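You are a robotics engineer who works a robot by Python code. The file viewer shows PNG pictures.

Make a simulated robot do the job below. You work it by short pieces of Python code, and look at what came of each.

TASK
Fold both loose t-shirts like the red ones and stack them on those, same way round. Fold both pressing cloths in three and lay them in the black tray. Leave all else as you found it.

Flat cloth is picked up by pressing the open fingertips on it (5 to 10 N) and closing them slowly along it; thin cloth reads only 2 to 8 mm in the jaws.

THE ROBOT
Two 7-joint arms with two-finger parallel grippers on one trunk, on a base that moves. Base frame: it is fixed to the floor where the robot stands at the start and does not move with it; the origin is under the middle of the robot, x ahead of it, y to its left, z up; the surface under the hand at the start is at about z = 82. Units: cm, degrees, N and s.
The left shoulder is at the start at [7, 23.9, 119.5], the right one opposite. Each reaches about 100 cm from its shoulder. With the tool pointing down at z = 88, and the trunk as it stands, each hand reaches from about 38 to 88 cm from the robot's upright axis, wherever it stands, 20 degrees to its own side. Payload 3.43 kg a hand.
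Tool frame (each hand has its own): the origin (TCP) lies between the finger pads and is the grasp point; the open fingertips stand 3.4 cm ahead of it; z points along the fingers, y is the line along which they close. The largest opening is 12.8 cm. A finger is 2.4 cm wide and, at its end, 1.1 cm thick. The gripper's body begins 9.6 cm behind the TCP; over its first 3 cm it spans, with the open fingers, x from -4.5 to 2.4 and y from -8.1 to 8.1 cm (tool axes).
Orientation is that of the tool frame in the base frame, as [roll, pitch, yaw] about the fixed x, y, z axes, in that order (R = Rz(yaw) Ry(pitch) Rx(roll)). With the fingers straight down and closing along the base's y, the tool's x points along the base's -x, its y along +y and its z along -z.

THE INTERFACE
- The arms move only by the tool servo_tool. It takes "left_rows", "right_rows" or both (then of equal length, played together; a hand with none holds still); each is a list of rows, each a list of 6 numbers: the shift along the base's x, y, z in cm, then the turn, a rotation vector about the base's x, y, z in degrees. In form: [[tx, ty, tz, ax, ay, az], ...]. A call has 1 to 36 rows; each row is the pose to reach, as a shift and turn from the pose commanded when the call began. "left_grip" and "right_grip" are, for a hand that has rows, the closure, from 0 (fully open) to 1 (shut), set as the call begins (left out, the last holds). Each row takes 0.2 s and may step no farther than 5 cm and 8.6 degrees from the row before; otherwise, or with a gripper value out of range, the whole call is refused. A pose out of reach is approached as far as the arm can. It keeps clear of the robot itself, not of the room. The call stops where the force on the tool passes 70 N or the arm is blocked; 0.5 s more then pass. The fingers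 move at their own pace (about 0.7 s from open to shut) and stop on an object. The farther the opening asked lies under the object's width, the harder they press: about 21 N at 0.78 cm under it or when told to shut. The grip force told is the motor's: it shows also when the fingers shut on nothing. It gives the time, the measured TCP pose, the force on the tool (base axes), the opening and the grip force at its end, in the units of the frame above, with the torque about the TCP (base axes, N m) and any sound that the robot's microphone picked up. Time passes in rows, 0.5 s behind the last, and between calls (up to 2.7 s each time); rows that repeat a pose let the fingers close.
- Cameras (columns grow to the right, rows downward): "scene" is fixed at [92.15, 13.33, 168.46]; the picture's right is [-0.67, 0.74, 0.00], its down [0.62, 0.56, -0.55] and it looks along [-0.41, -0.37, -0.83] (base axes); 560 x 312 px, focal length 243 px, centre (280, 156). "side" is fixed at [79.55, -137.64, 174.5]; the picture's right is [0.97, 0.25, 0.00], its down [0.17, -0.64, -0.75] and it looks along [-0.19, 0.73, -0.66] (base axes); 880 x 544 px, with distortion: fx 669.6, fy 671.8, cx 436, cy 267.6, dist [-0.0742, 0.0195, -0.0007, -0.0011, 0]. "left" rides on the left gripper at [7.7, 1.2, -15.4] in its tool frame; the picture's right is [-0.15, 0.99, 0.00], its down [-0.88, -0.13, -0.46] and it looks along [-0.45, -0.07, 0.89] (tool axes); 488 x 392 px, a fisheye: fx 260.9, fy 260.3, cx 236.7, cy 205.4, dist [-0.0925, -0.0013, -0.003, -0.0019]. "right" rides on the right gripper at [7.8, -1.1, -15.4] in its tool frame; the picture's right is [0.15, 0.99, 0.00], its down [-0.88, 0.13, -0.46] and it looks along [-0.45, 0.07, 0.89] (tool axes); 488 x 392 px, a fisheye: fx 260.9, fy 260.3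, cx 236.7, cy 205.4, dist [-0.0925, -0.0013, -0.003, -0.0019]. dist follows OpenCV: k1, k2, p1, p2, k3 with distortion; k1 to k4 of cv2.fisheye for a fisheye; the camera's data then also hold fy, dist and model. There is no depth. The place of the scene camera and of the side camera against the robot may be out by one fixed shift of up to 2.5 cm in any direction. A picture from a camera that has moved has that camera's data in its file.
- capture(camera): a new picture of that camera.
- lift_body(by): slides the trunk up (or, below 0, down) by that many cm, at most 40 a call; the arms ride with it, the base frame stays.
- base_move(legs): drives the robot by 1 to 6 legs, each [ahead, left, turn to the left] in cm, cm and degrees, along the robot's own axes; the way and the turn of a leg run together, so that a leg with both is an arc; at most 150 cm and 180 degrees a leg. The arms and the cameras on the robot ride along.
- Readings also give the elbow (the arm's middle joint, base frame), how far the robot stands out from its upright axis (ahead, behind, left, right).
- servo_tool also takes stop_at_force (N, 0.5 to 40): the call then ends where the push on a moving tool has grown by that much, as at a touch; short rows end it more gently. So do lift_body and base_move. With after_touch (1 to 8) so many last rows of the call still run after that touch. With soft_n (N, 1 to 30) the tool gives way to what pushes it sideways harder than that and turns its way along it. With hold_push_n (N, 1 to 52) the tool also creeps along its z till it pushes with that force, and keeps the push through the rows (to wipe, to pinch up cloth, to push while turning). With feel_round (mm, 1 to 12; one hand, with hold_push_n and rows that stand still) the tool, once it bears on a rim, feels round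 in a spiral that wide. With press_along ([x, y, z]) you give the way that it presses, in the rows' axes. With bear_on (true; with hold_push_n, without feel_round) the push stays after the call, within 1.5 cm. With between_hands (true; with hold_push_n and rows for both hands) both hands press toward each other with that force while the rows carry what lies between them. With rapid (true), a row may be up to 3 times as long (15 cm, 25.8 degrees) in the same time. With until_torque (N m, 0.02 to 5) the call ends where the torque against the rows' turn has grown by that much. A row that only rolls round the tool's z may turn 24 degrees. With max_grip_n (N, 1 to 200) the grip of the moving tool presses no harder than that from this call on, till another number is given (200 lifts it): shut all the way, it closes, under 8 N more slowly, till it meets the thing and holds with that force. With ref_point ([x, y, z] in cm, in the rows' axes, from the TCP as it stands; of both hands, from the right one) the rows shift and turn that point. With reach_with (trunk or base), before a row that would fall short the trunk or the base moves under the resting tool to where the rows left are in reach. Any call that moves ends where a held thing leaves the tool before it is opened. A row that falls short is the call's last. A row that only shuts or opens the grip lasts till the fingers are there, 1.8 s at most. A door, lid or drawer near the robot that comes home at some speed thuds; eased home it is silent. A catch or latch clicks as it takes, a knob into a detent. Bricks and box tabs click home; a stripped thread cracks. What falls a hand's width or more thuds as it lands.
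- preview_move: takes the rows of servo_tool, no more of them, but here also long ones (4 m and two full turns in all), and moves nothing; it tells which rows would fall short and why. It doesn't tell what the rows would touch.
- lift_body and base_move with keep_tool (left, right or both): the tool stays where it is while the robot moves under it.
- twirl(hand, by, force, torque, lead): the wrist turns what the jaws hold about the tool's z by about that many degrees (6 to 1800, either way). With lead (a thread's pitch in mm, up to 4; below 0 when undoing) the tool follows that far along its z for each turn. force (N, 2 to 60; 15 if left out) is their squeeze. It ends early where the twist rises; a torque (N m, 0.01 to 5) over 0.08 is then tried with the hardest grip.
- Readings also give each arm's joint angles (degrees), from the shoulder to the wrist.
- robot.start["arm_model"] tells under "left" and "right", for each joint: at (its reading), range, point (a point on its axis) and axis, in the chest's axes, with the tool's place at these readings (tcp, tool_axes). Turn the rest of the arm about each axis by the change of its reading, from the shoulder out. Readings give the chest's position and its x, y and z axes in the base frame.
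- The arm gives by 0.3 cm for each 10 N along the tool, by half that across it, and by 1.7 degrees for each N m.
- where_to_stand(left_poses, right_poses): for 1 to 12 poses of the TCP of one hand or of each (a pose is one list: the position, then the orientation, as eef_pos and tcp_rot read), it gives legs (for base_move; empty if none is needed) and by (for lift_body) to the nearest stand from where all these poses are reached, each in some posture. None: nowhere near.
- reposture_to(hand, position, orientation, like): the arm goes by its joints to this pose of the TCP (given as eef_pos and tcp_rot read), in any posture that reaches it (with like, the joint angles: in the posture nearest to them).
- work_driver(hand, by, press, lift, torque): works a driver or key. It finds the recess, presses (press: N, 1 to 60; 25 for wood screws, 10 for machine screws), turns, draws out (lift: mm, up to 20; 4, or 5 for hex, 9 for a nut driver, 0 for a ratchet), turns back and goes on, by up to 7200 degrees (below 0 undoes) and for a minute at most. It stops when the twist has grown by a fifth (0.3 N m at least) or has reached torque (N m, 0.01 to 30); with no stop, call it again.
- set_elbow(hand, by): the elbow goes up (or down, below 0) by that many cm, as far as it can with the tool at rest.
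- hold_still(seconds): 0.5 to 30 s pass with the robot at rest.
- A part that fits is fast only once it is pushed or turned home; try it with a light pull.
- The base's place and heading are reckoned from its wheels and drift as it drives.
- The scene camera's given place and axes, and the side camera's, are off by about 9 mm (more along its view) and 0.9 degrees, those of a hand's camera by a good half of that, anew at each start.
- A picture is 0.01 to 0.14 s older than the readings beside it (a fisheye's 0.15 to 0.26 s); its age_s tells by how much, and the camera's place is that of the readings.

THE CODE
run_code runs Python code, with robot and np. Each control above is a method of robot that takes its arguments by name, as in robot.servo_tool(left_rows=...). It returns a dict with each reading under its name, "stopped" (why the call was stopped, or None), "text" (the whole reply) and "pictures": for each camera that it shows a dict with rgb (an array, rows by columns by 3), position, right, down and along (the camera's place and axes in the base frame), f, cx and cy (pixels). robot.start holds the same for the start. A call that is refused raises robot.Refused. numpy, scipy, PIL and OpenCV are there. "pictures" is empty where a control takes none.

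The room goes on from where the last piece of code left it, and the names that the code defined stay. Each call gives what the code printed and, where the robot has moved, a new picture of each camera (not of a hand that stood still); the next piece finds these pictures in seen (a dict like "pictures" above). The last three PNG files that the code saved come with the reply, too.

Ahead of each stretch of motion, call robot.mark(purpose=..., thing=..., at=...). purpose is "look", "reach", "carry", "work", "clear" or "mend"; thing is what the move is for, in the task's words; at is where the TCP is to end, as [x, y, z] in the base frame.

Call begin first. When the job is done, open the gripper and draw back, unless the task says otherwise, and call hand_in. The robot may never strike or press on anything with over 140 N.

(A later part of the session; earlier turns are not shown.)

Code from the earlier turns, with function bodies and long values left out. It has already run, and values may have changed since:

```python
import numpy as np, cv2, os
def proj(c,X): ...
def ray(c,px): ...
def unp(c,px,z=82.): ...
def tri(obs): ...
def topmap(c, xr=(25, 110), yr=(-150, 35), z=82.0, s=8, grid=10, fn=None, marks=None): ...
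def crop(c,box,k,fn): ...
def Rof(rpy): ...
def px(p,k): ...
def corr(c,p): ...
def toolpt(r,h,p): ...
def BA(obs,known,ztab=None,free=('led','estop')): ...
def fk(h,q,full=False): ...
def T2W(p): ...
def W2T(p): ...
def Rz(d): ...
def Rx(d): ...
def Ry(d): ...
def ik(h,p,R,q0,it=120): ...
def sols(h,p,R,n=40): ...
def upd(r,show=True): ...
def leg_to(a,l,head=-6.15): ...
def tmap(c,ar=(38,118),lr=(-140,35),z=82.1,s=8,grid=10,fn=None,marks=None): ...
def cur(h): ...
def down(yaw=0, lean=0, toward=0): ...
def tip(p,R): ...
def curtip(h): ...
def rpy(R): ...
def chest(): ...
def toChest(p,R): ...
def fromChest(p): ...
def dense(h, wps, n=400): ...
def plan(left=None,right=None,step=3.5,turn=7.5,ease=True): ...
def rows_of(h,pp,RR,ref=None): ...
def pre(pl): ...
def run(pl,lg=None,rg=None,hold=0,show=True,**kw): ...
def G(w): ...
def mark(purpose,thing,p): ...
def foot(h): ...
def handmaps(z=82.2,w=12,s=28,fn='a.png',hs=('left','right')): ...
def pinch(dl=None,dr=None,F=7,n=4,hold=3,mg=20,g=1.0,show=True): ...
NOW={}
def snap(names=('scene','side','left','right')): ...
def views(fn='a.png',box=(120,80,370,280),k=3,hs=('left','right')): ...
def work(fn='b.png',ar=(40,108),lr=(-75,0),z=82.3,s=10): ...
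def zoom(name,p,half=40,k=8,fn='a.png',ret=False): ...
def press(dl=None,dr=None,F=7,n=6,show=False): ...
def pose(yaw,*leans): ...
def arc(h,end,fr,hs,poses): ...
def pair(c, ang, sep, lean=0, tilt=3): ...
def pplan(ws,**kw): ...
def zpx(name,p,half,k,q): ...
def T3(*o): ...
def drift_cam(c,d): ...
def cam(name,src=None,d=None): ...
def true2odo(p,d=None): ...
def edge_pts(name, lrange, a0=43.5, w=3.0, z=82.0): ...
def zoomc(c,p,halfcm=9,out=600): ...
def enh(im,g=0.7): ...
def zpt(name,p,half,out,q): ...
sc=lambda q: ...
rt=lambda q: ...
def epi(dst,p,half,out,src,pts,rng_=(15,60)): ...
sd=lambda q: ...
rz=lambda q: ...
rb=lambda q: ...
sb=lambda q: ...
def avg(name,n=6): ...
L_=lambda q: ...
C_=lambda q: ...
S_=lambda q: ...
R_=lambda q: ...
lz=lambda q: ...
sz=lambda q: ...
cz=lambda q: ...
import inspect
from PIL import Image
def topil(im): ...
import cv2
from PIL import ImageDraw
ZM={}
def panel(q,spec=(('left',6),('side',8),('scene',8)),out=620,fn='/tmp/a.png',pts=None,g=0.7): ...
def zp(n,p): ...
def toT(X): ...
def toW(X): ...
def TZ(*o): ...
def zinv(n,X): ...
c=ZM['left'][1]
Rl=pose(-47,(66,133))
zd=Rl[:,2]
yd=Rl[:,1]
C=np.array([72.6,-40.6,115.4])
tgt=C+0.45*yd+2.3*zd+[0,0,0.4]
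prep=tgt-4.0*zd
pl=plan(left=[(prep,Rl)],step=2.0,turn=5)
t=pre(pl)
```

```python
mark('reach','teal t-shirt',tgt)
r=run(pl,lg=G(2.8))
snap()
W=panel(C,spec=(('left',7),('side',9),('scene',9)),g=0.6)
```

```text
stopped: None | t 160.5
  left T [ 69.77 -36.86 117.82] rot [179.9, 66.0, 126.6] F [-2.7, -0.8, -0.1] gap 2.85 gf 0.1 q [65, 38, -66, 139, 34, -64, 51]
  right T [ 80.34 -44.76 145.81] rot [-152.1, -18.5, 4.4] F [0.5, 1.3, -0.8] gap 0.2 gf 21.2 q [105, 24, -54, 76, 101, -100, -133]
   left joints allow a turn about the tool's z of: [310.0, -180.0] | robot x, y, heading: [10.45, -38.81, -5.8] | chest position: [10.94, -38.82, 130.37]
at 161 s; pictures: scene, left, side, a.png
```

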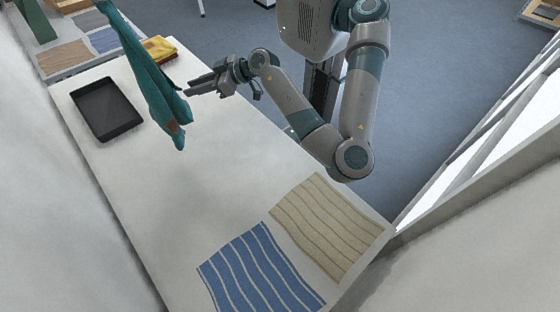

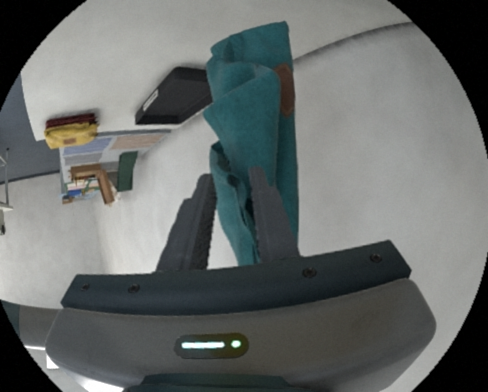

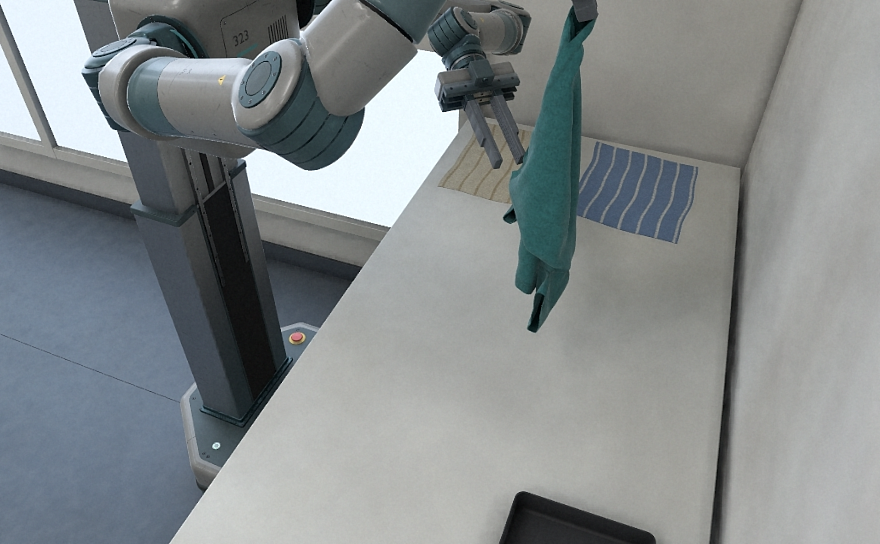

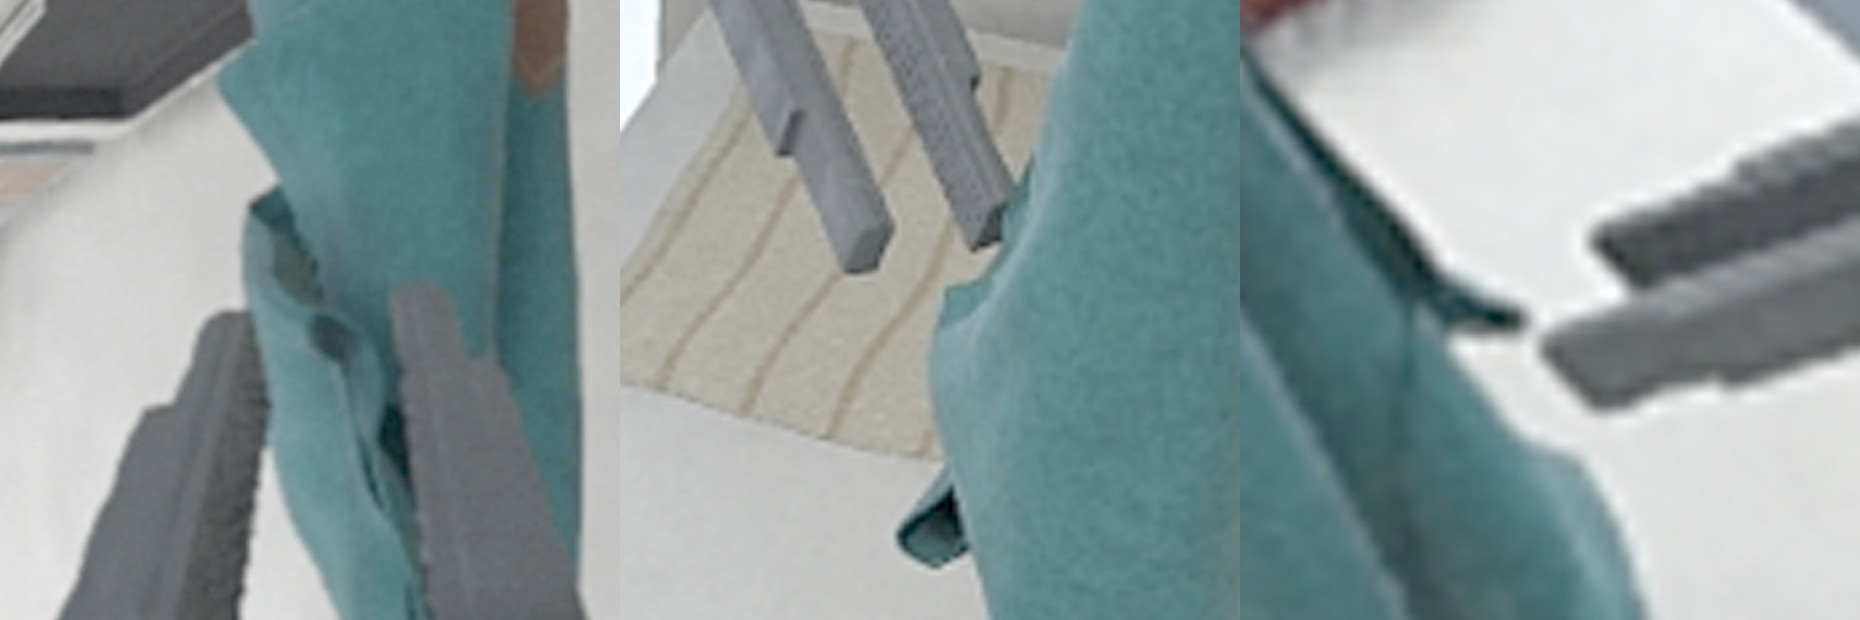

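```python
print(TZ(('left',(300,312)),('side',(315,298)),('scene',(300,318))))
print(TZ(('left',(300,312)),('side',(315,298))))
print(TZ(('left',(300,312)),('scene',(300,318))))
tgt2=tgt-0.25*yd+0.15*zd
W=panel(C,spec=(('left',7),('side',9),('scene',9)),g=0.6)
d=ImageDraw.Draw(W)
xd=Rl[:,0]
for i,n in enumerate(['left','side','scene']):
    for base,col in ((curtip('left')[0],'yellow'),(tgt2,'red')):
      for sy in (1,-1):
        pts=[base+sy*yd*w+xd*x for w,x in ((1.4,1.2),(2.5,1.2),(2.5,-1.2),(1.4,-1.2),(1.4,1.2))]
        d.line([tuple(zinv(n,p)+[620*i,0]) for p in pts],fill=col)
W.save('/tmp/a.png')
```

```text
(array([ 72.68, -40.57, 115.5 ]), [array([3.7, 0.5]), array([-0.3,  1.7]), array([ 0.5, -0.7])])
(array([ 72.48, -40.46, 115.55]), [array([2.7, 1. ]), array([-1.4,  0.8])])
(array([ 72.75, -40.97, 115.24]), [array([ 1.3, -1.8]), array([-0. , -0.6])])
at 161 s; pictures: a.png
```

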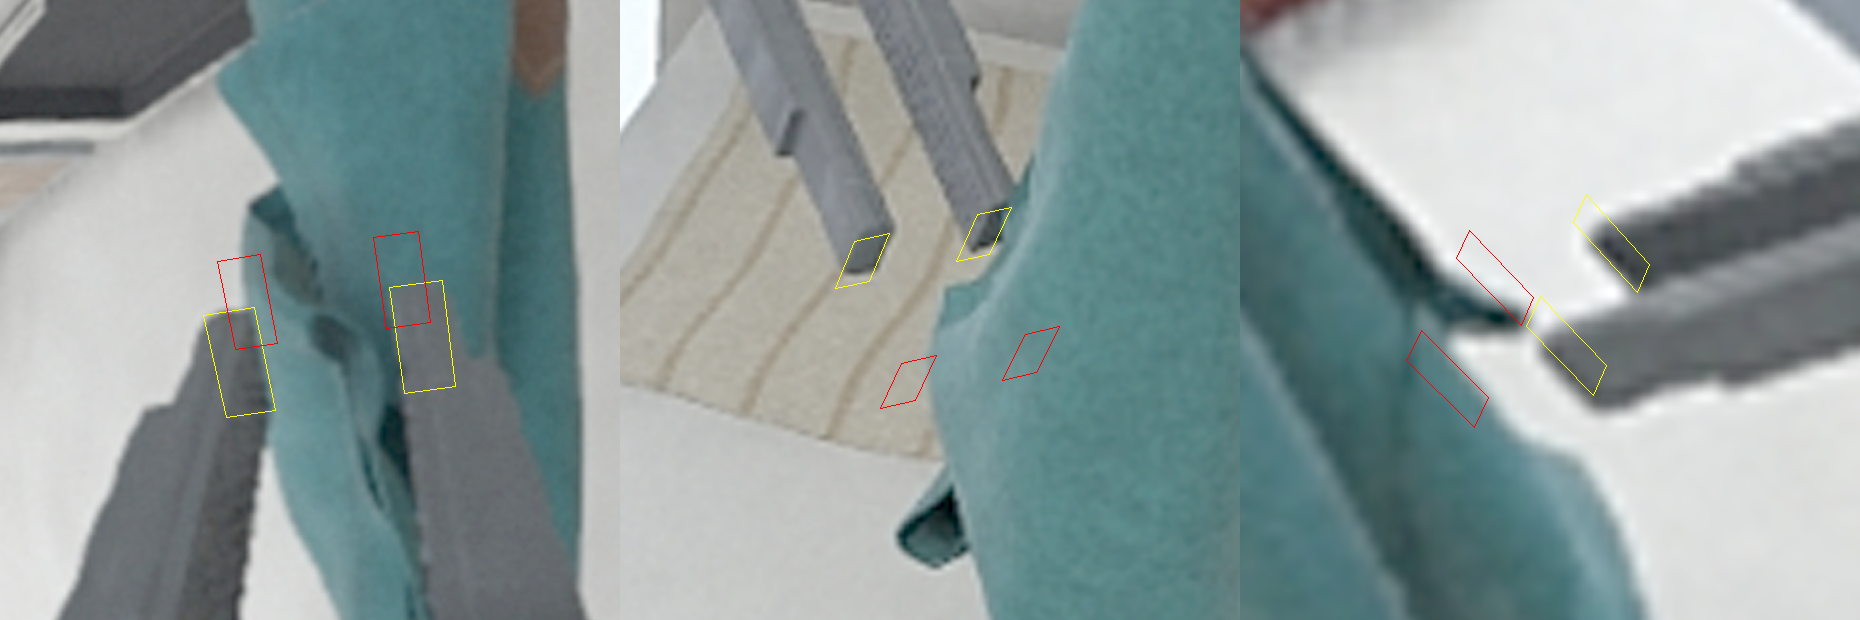

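```python
tgt2=tgt-0.55*yd+0.1*zd
pl=plan(left=[(tgt2,Rl)],step=1.2,turn=5)
r=run(pl,show=False)
pl=plan(left=[(tgt2,Rl)],step=1.2,turn=5)
r=upd(robot.servo_tool(left_rows=[[0]*6]*3,left_grip=1.0))
snap()
W=panel(C,spec=(('left',7),('side',9),('scene',9)),g=0.6)
```

```text
stopped: None | t 163.1
  left T [ 71.86 -40.08 116.21] rot [179.9, 66.3, 127.1] F [-2.4, -0.7, -0.3] gap 0.26 gf 20.6 q [64, 33, -67, 134, 30, -64, 50]
  right T [ 80.37 -44.82 145.79] rot [-152.1, -18.5, 4.4] F [0.6, 1.1, -0.6] gap 0.2 gf 20.8 q [105, 24, -54, 76, 101, -100, -133]
   left joints allow a turn about the tool's z of: [310.0, -180.0] | robot x, y, heading: [10.45, -38.81, -5.8] | chest position: [10.96, -38.86, 130.37]
at 163 s; pictures: scene, left, side, a.png
```

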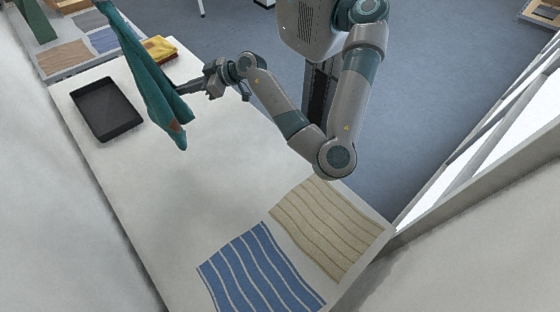

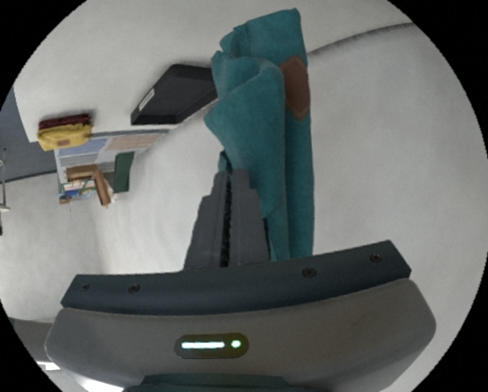

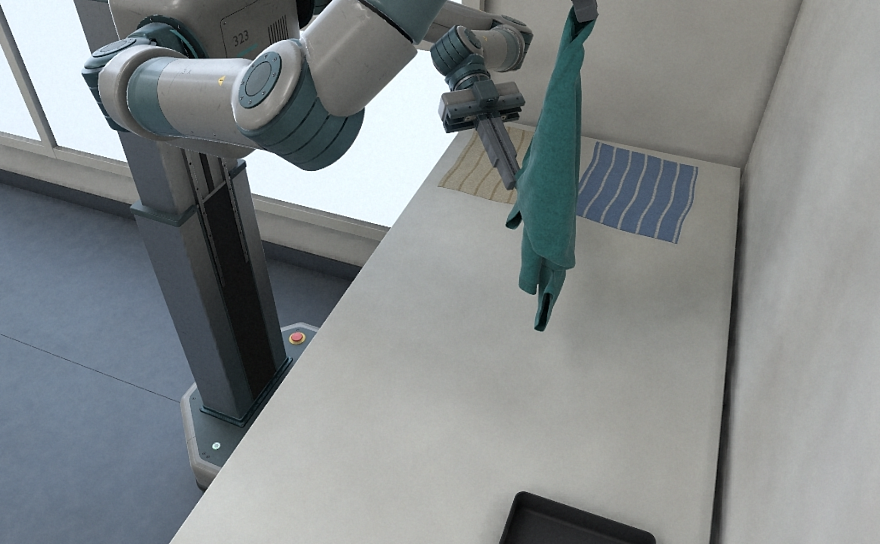

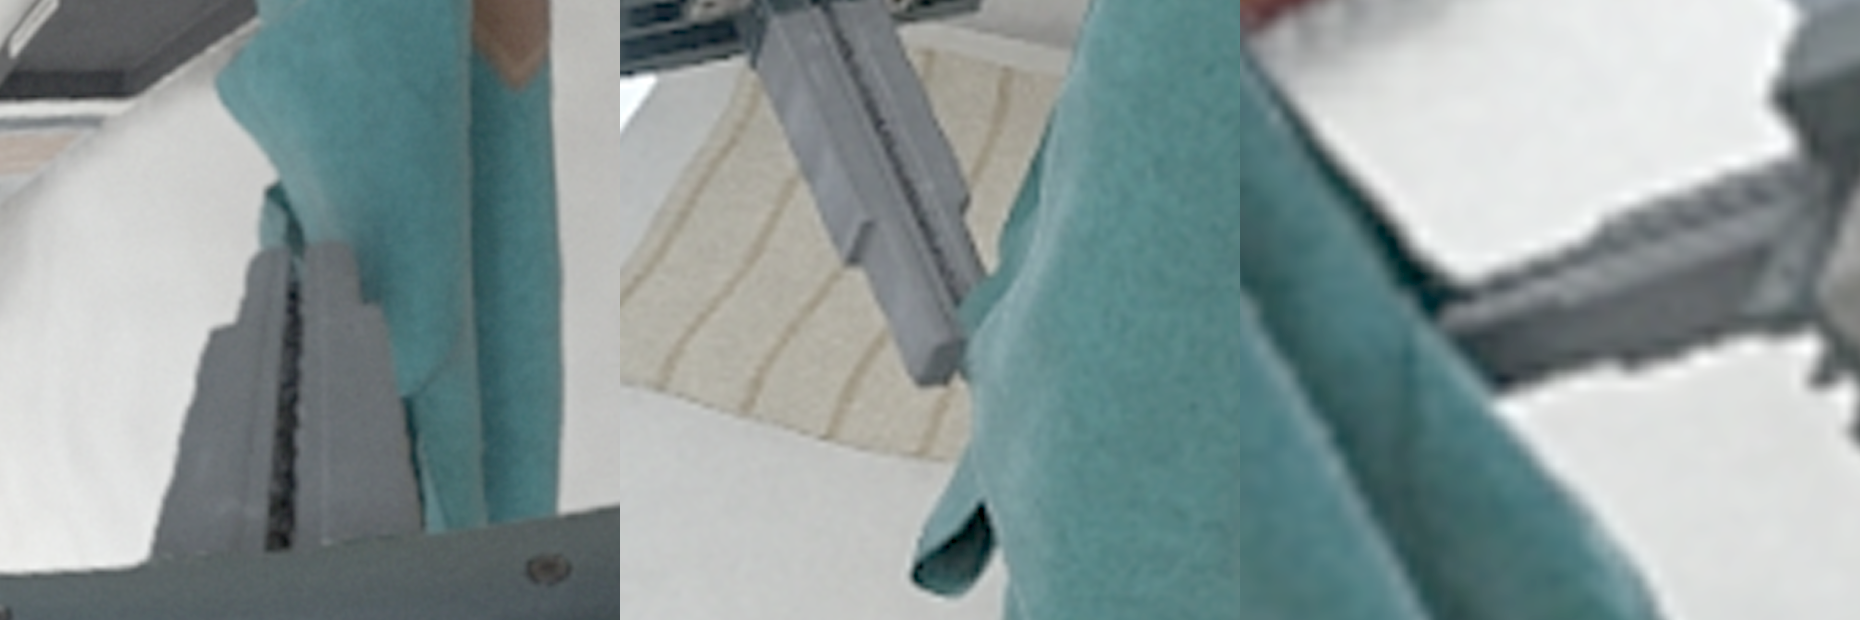

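```python
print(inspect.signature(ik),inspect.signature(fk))
def chk(L,R,**k):
    pl=plan(left=L,right=R,**k)
    return pl,pre(pl)
for l0 in (-24,-30):
  L=[((62,-38,124),pose(-25,(42,150))),((57.5,l0,134),pose(0,(15,180)))]
  R=[((86,-39,139),pose(188,(33,250))),((86.5,l0,134),pose(180,(33,250)))]
  L+= [((57.5,l0-12,110),pose(0,(10,180),(10,270))),((57.5,l0-38,85),pose(0,(5,180),(35,270)))]
  R+= [((86.5,l0-12,110),pose(180,(33,260))),((86.5,l0-38,85),pose(180,(40,270)))]
  pl,t=chk(L,R,step=5,turn=8.5,ease=False)
```

```text
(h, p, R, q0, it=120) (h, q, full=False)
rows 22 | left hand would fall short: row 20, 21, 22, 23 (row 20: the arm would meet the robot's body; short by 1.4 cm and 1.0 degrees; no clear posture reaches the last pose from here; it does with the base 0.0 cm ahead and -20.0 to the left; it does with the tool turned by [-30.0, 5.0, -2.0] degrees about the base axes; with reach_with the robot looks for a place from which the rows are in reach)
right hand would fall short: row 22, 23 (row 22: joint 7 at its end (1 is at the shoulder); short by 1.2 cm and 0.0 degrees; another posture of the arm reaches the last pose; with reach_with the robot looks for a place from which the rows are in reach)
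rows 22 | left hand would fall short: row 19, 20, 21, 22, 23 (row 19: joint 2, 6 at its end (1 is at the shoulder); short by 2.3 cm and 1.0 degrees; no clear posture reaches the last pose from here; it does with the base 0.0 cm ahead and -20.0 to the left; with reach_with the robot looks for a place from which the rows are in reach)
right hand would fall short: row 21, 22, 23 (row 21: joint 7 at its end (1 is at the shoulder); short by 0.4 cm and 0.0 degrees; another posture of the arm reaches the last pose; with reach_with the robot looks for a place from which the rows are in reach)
at 164 s; pictures: scene, side
```

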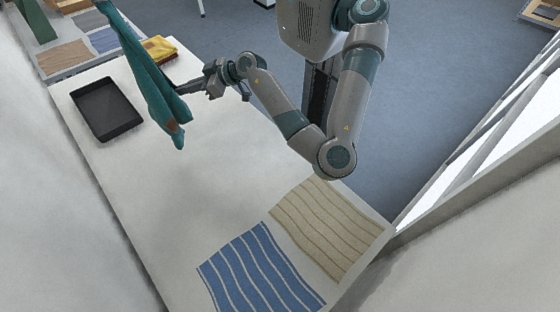

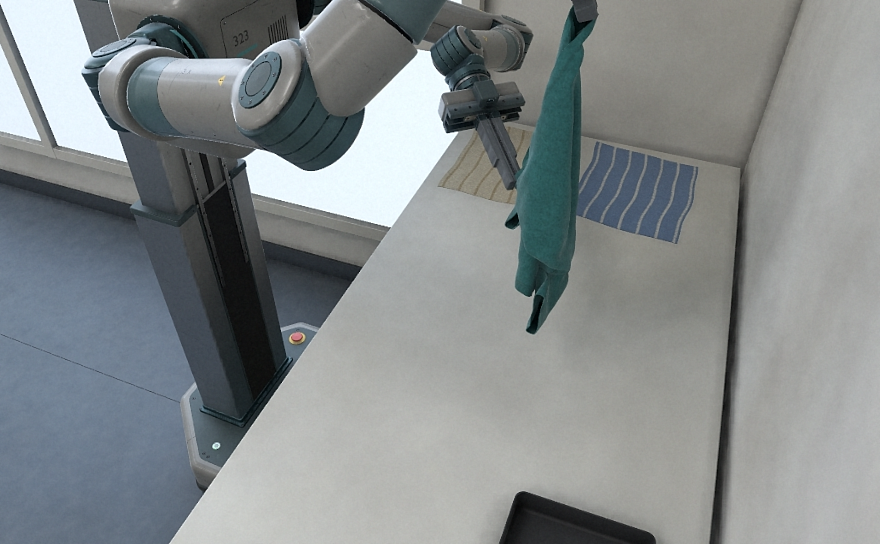

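```python
def short(t):
    import re
    out=[]
    for ln in t.split('\n'):
        m=re.search(r'(left|right) hand would fall short: (row [\d, ]+) \((.*?); short by ([\d.]+) cm and ([\d.]+)',ln)
        if m: out.append(m.groups())
    return out or 'OK'
import io,contextlib
def chk(L,R,**k):
    pl=plan(left=L,right=R,**k)
    with contextlib.redirect_stdout(io.StringIO()):
        t=pre(pl)
    return pl,short(t)
for l0,rl,lend,ll in ((-16,(40,250),-60,(0,270)),(-18,(40,250),-60,(15,270)),(-18,(40,250),-62,(10,90)),(-20,(36,250),-58,(20,270))):
  L=[((62,-36,124),pose(-25,(42,150))),((57.5,l0,134),pose(0,(15,180)))]
  R=[((86,-37,139),pose(186,(36,250))),((86.5,l0,134),pose(176,rl))]
  L+= [((57.5,l0-14,110),pose(0,(10,180))),((57.5,lend,85),pose(-5,(3,180),ll))]
  R+= [((86.5,l0-14,110),pose(174,(36,260))),((86.5,lend,85),pose(170,(35,270)))]
  pl,t=chk(L,R,step=5,turn=8.5,ease=False); print(l0,lend,ll,t)
```

```text
-16 -60 (0, 270) [('left', 'row 3', 'row 3: joint 4 at its end (1 is at the shoulder)', '2.3', '4.0')]
-18 -60 (15, 270) [('left', 'row 3, 22, 23', 'row 3: joint 4 at its end (1 is at the shoulder)', '2.3', '4.0')]
-18 -62 (10, 90) [('left', 'row 3', 'row 3: joint 4 at its end (1 is at the shoulder)', '2.2', '4.0')]
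-20 -58 (20, 270) [('left', 'row 3, 22, 23', 'row 3: joint 4 at its end (1 is at the shoulder)', '2.3', '4.0')]
at 164 s; pictures: scene, side
```

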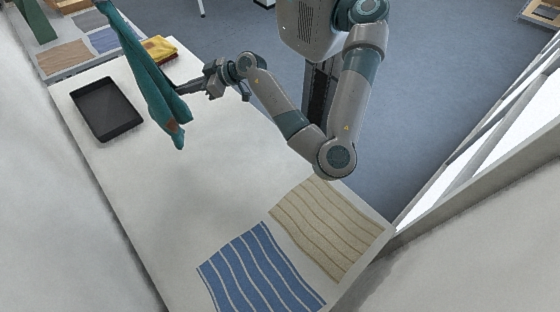

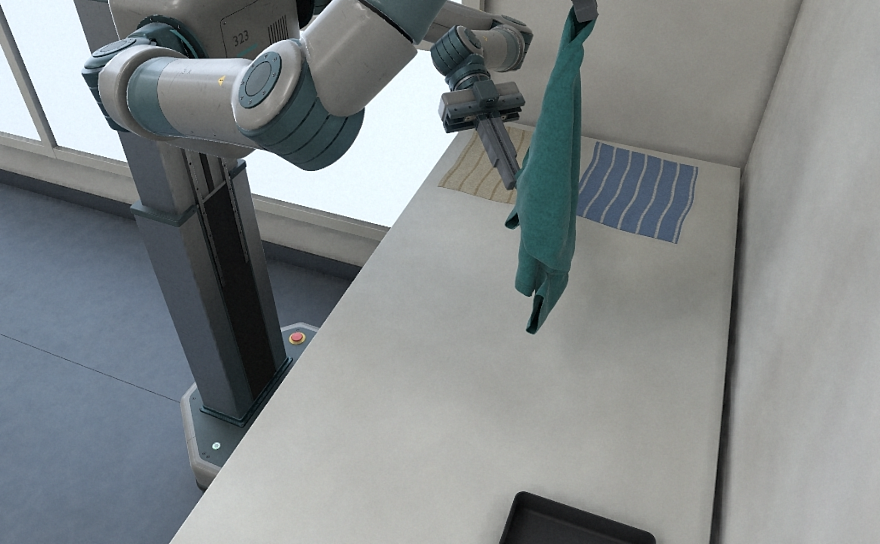

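```python
l0=-18
L=[((64.5,-33,124),pose(-25,(36,145))),((58,l0,134),pose(0,(14,180)))]
R=[((85.5,-35,139.5),pose(186,(36,250))),((86.3,l0,134),pose(176,(38,250)))]
pl,t=chk(L,R,step=3.2,turn=7.5); print(t)
print([np.linalg.norm(np.array(a[0])-np.array(b[0])) for a,b in zip(L,R)])
if t=='OK':
    mark('carry','teal t-shirt',L[-1][0])
    r=run(pl,hold=2)
```

```text
OK
[np.float64(26.177280225416848), np.float64(28.299999999999997)]
stopped: None | t 167.5
  left T [ 57.22 -17.93 137.3 ] rot [179.9, 13.8, 173.5] F [-0.7, -0.5, -1.2] gap 0.26 gf 21.1 q [126, 44, -77, 124, 119, -103, 85]
  right T [ 85.62 -19.89 136.66] rot [-143.1, -9.7, -13.4] F [0.7, 0.5, -1.1] gap 0.2 gf 21.0 q [100, 0, -62, 61, 90, -81, -113]
   left joints allow a turn about the tool's z of: [260.0, -110.0] | right joints allow a turn about the tool's z of: [280.0, -50.0] | robot x, y, heading: [10.45, -38.81, -5.8] | chest position: [10.97, -38.75, 130.44]
at 167 s; pictures: scene, right, left, side
```

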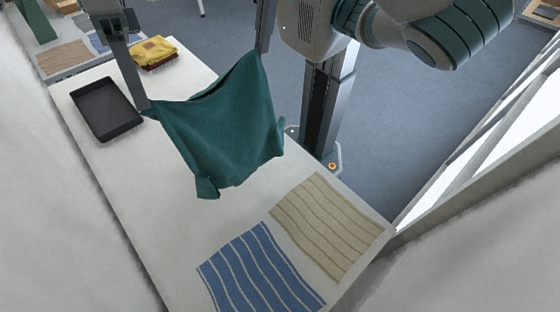

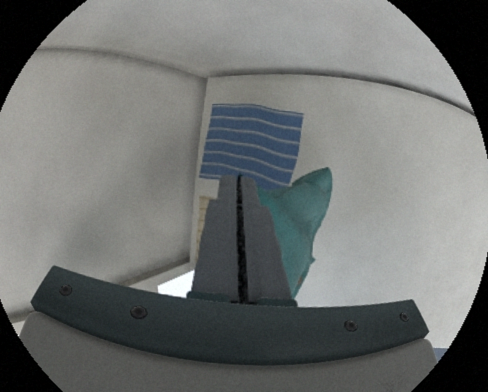

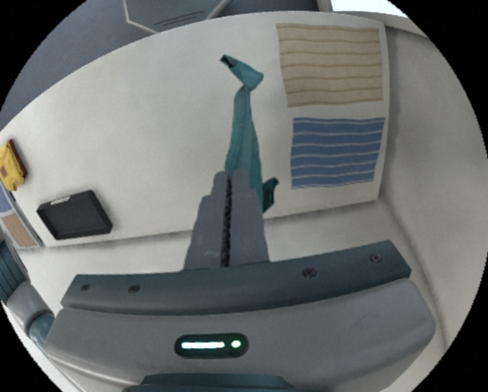

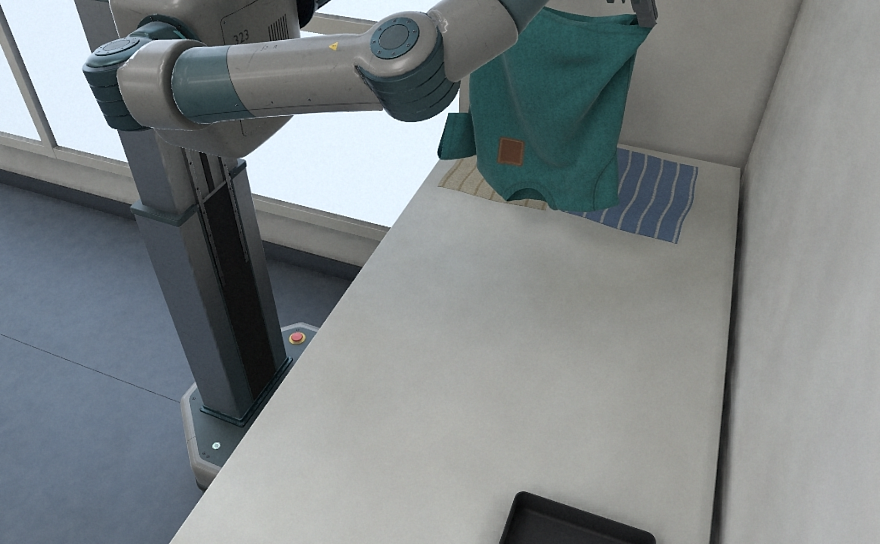

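```python
snap()
def cr(n,box,k,g=0.65):
    im=Image.fromarray(NOW[n]['rgb']).crop(box); im=im.resize((int(im.width*k),int(im.height*k)),Image.BICUBIC)
    a=np.asarray(im).astype(float)/255
    return Image.fromarray((255*a**g).astype(np.uint8))
def row(ims,fn='/tmp/a.png'):
    W=Image.new('RGB',(sum(i.width for i in ims),max(i.height for i in ims))); x=0
    for i in ims: W.paste(i,(x,0)); x+=i.width
    W.save(fn); return W
row([cr('side',(420,0,680,230),3.5),cr('scene',(120,30,300,210),4.5)])
row([cr('left',(170,30,330,240),4),cr('right',(200,130,360,320),4)],'/tmp/b.png')
```

```text
at 170 s; pictures: a.png, b.png
```

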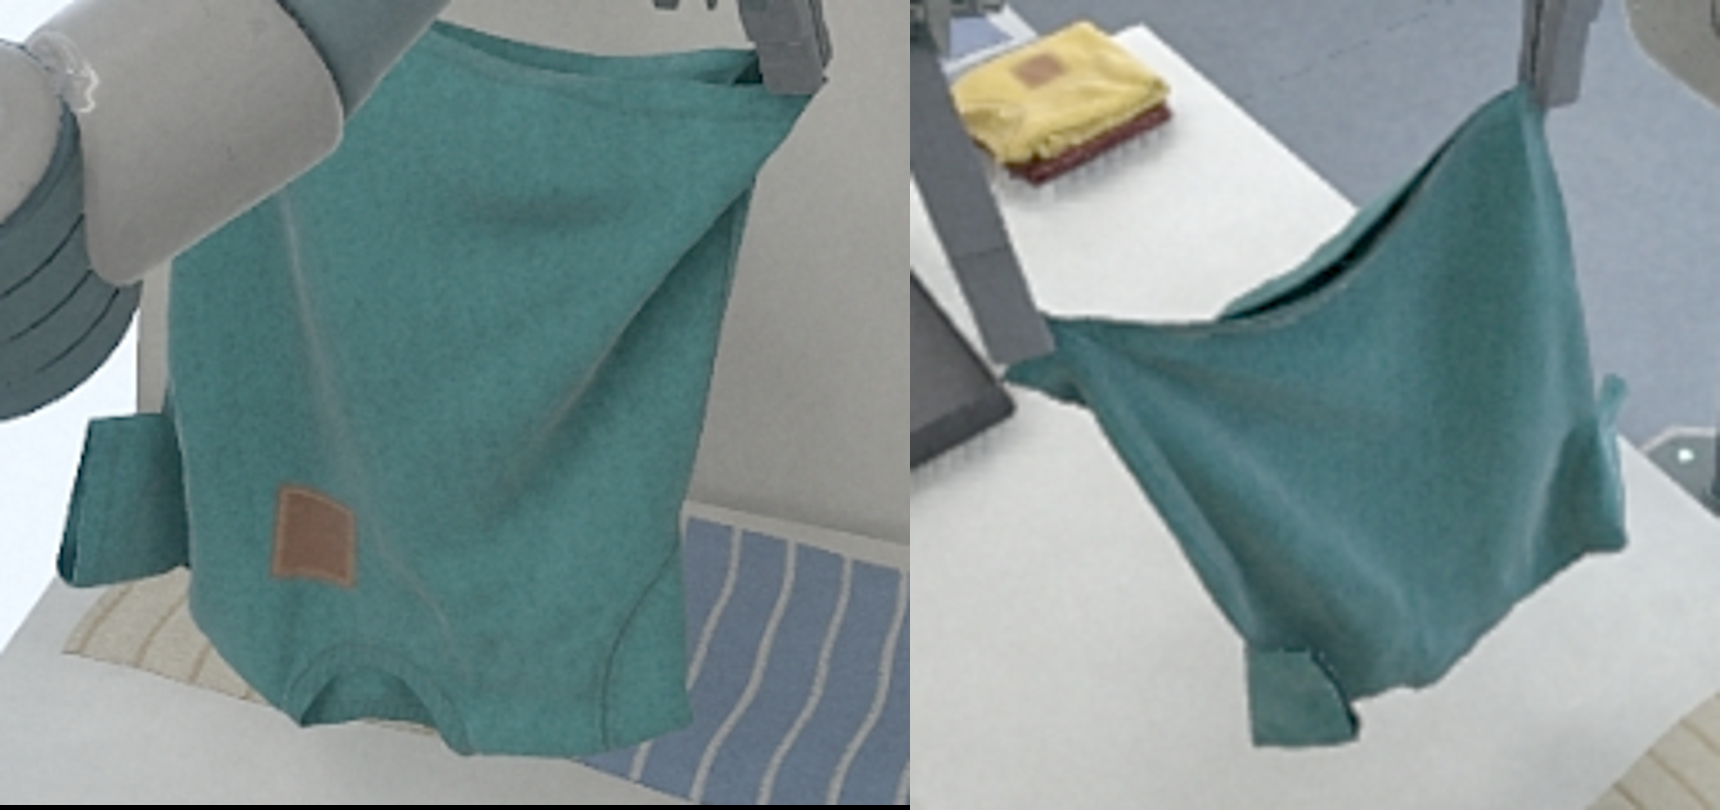

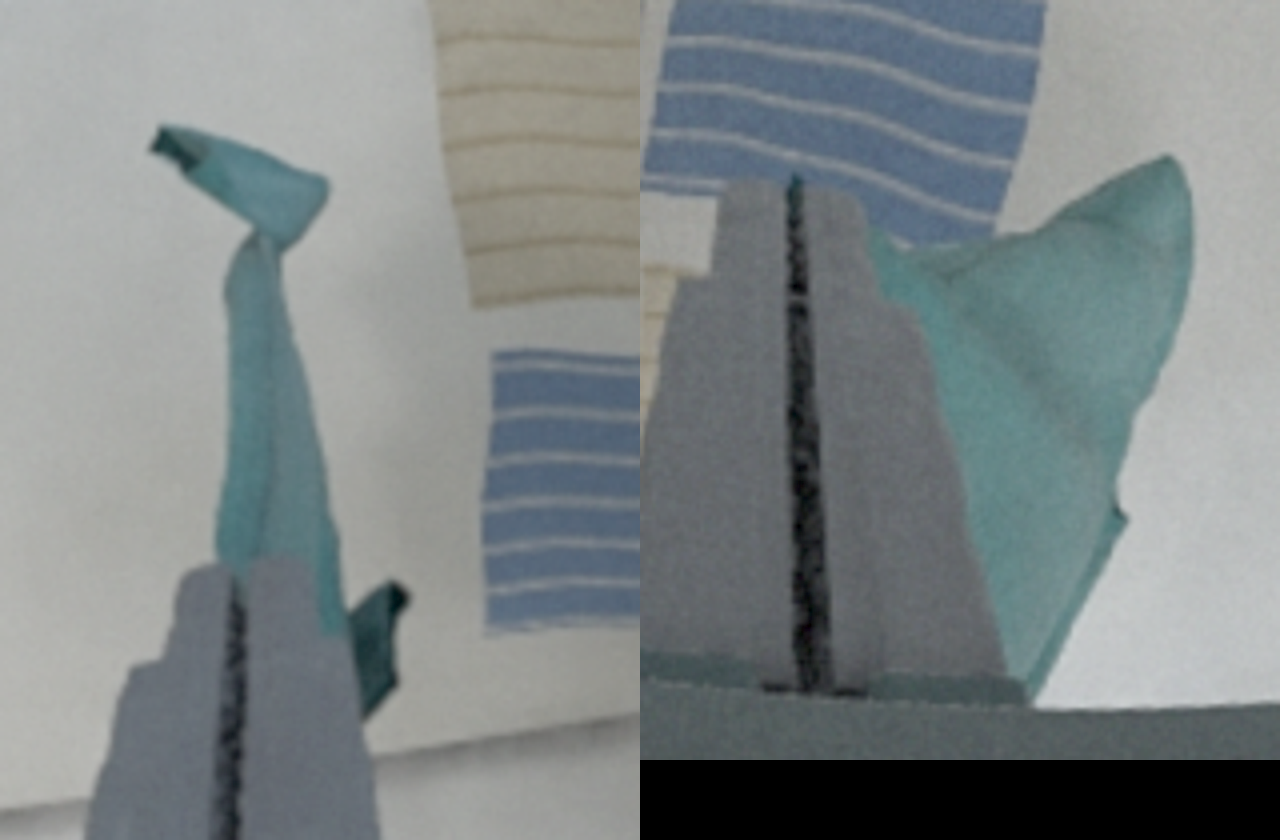

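```python
def vmap(c,l,ar=(42,102),zr=(80,142),s=12,g=0.65,grid=5):
    A,Zz=np.meshgrid(np.arange(ar[0],ar[1],1/s),np.arange(zr[1],zr[0],-1/s))
    Pt=np.stack([A,np.full_like(A,l),Zz],-1).reshape(-1,3)
    th=np.radians(-6.15); Rw=np.array([[np.cos(th),-np.sin(th),0],[np.sin(th),np.cos(th),0],[0,0,1]])
    px=np.array(proj(c,Pt@Rw.T)).reshape(A.shape+(2,)).astype(np.float32)
    im=cv2.remap(np.asarray(c['rgb']).astype(np.uint8),px[...,0],px[...,1],cv2.INTER_CUBIC)
    im=Image.fromarray((255*(im/255.)**g).astype(np.uint8)); d=ImageDraw.Draw(im)
    for a in range(int(np.ceil(ar[0]/grid))*grid,int(ar[1]),grid):
        for z in range(int(np.ceil(zr[0]/grid))*grid,int(zr[1]),grid):
            x=(a-ar[0])*s;y=(zr[1]-z)*s; d.ellipse([x-1,y-1,x+1,y+1],fill='red')
        d.text(((a-ar[0])*s,2),str(a),fill='blue')
    for z in range(int(np.ceil(zr[0]/grid))*grid,int(zr[1]),grid): d.text((2,(zr[1]-z)*s),str(z),fill='blue')
    return im
row([vmap(cam('side'),-18),vmap(cam('scene'),-18)])
```

```text
at 170 s; pictures: a.png
```

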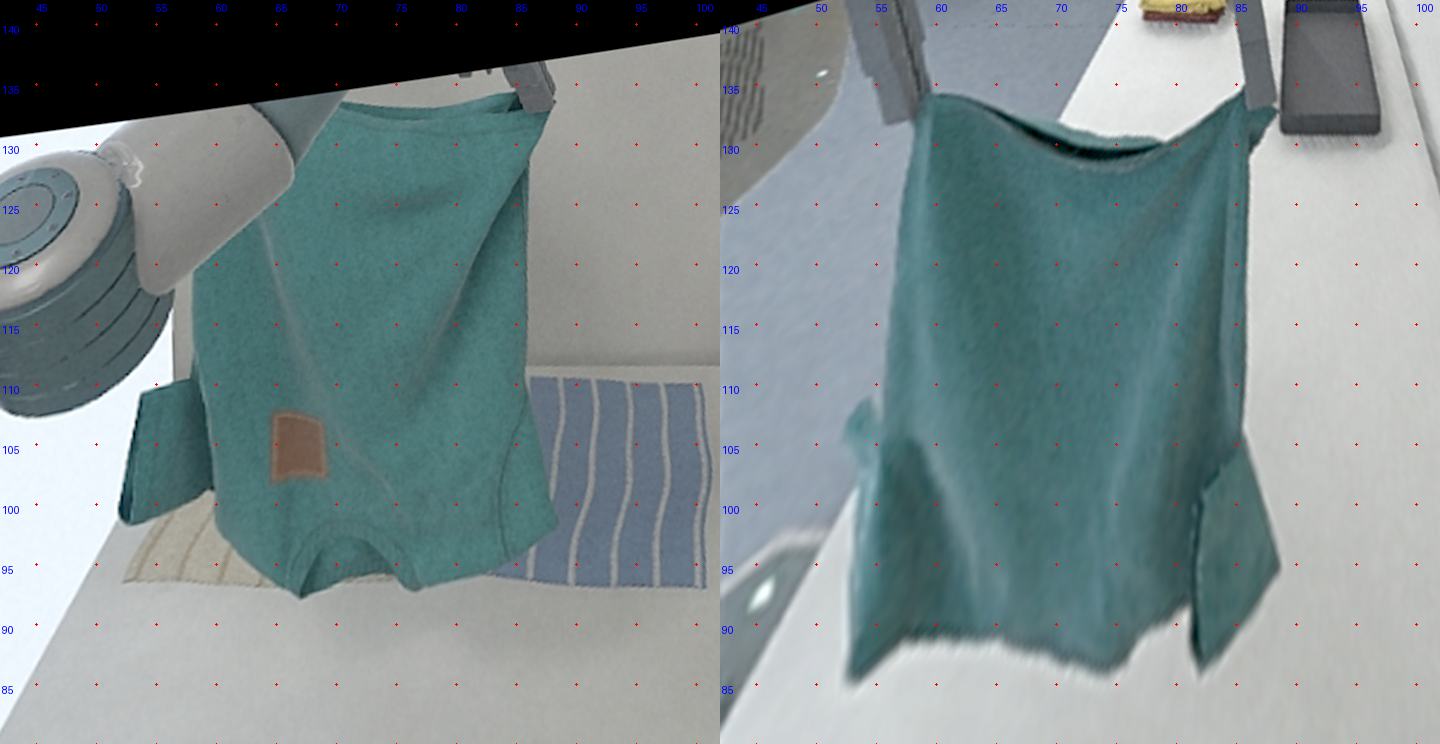

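```python
path=[(-20.5,126),(-28,117),(-40,104.5),(-52,92.5),(-60.5,85.5)]
Ls=[pose(0,(12,180)),pose(0,(10,180)),pose(-2,(8,180)),pose(-4,(6,180)),pose(-5,(4,180),(4,270))]
Rs=[pose(176,(38,252)),pose(175,(37,256)),pose(174,(36,262)),pose(172,(37,268)),pose(171,(40,272))]
L=[((57.4,l,z),p) for (l,z),p in zip(path,Ls)]
R=[((86.5,l,z),p) for (l,z),p in zip(path,Rs)]
pl,t=chk(L,R,step=3.2,turn=7.5); print(t)
if t=='OK':
    mark('carry','teal t-shirt',L[-1][0])
    r=run(pl)
    snap(); work('/tmp/b.png',ar=(40,108),lr=(-75,0),z=82.3,s=10)
```

```text
OK
stopped: None | t 176.8
  left T [ 57.1  -60.74  88.86] rot [175.8, 3.4, 168.9] F [-0.2, 0.2, -0.4] gap 0.26 gf 20.8 q [80, -19, -109, 83, 79, -78, 101]
  right T [ 86.57 -62.76  88.17] rot [-140.8, 6.9, -12.5] F [0.2, 0.6, -0.9] gap 0.2 gf 21.0 q [58, 35, -59, 55, 102, -77, -164]
   left joints allow a turn about the tool's z of: [270.0, -90.0] | right joints allow a turn about the tool's z of: [340.0, 0.0] | robot x, y, heading: [10.45, -38.81, -5.8] | chest position: [10.93, -39.13, 130.39]
at 177 s; pictures: scene, right, left, side, b.png
```

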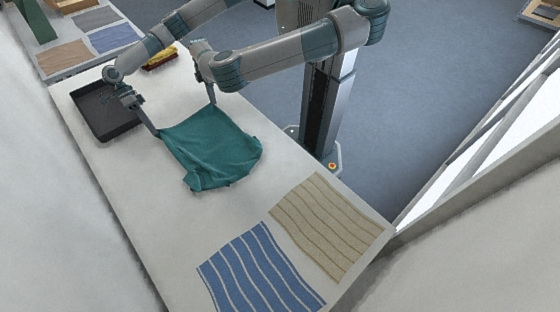

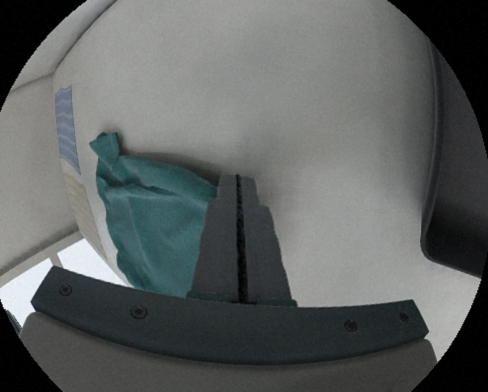

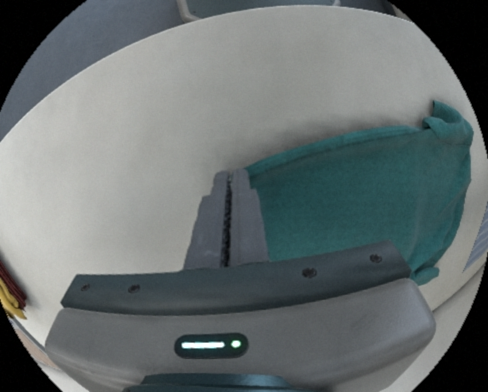

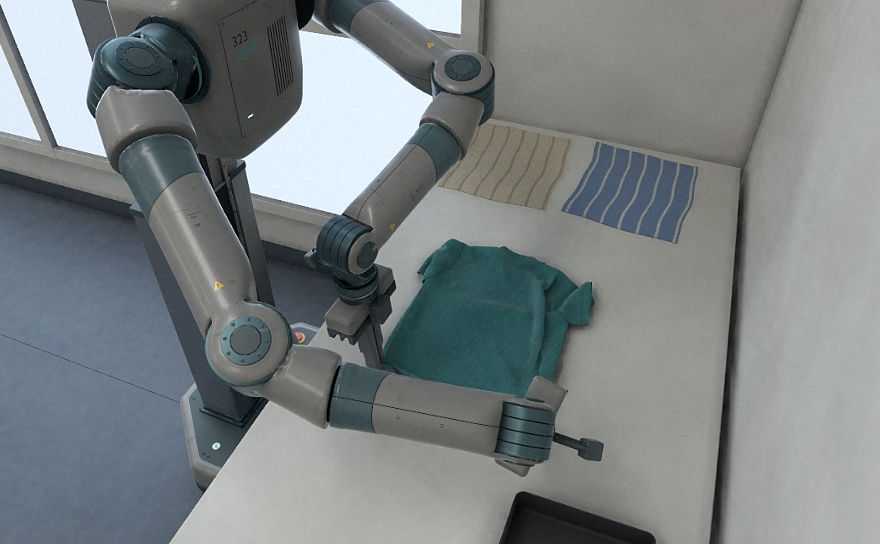

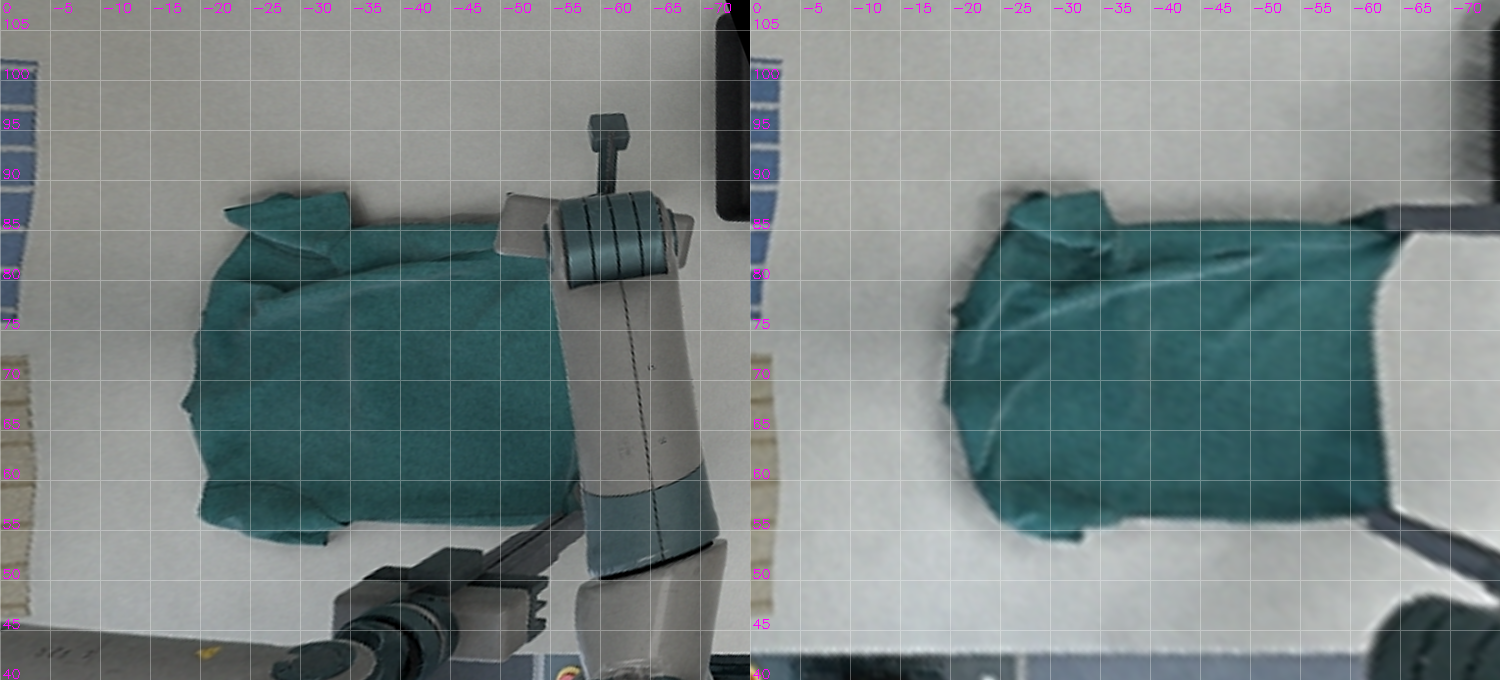

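```python
row([cr('side',(400,220,620,400),5),cr('scene',(150,95,280,205),6)])
row([cr('left',(380,80,488,300),4),cr('right',(70,110,260,310),4.4)],'/tmp/b.png')
```

```text
at 177 s; pictures: a.png, b.png
```

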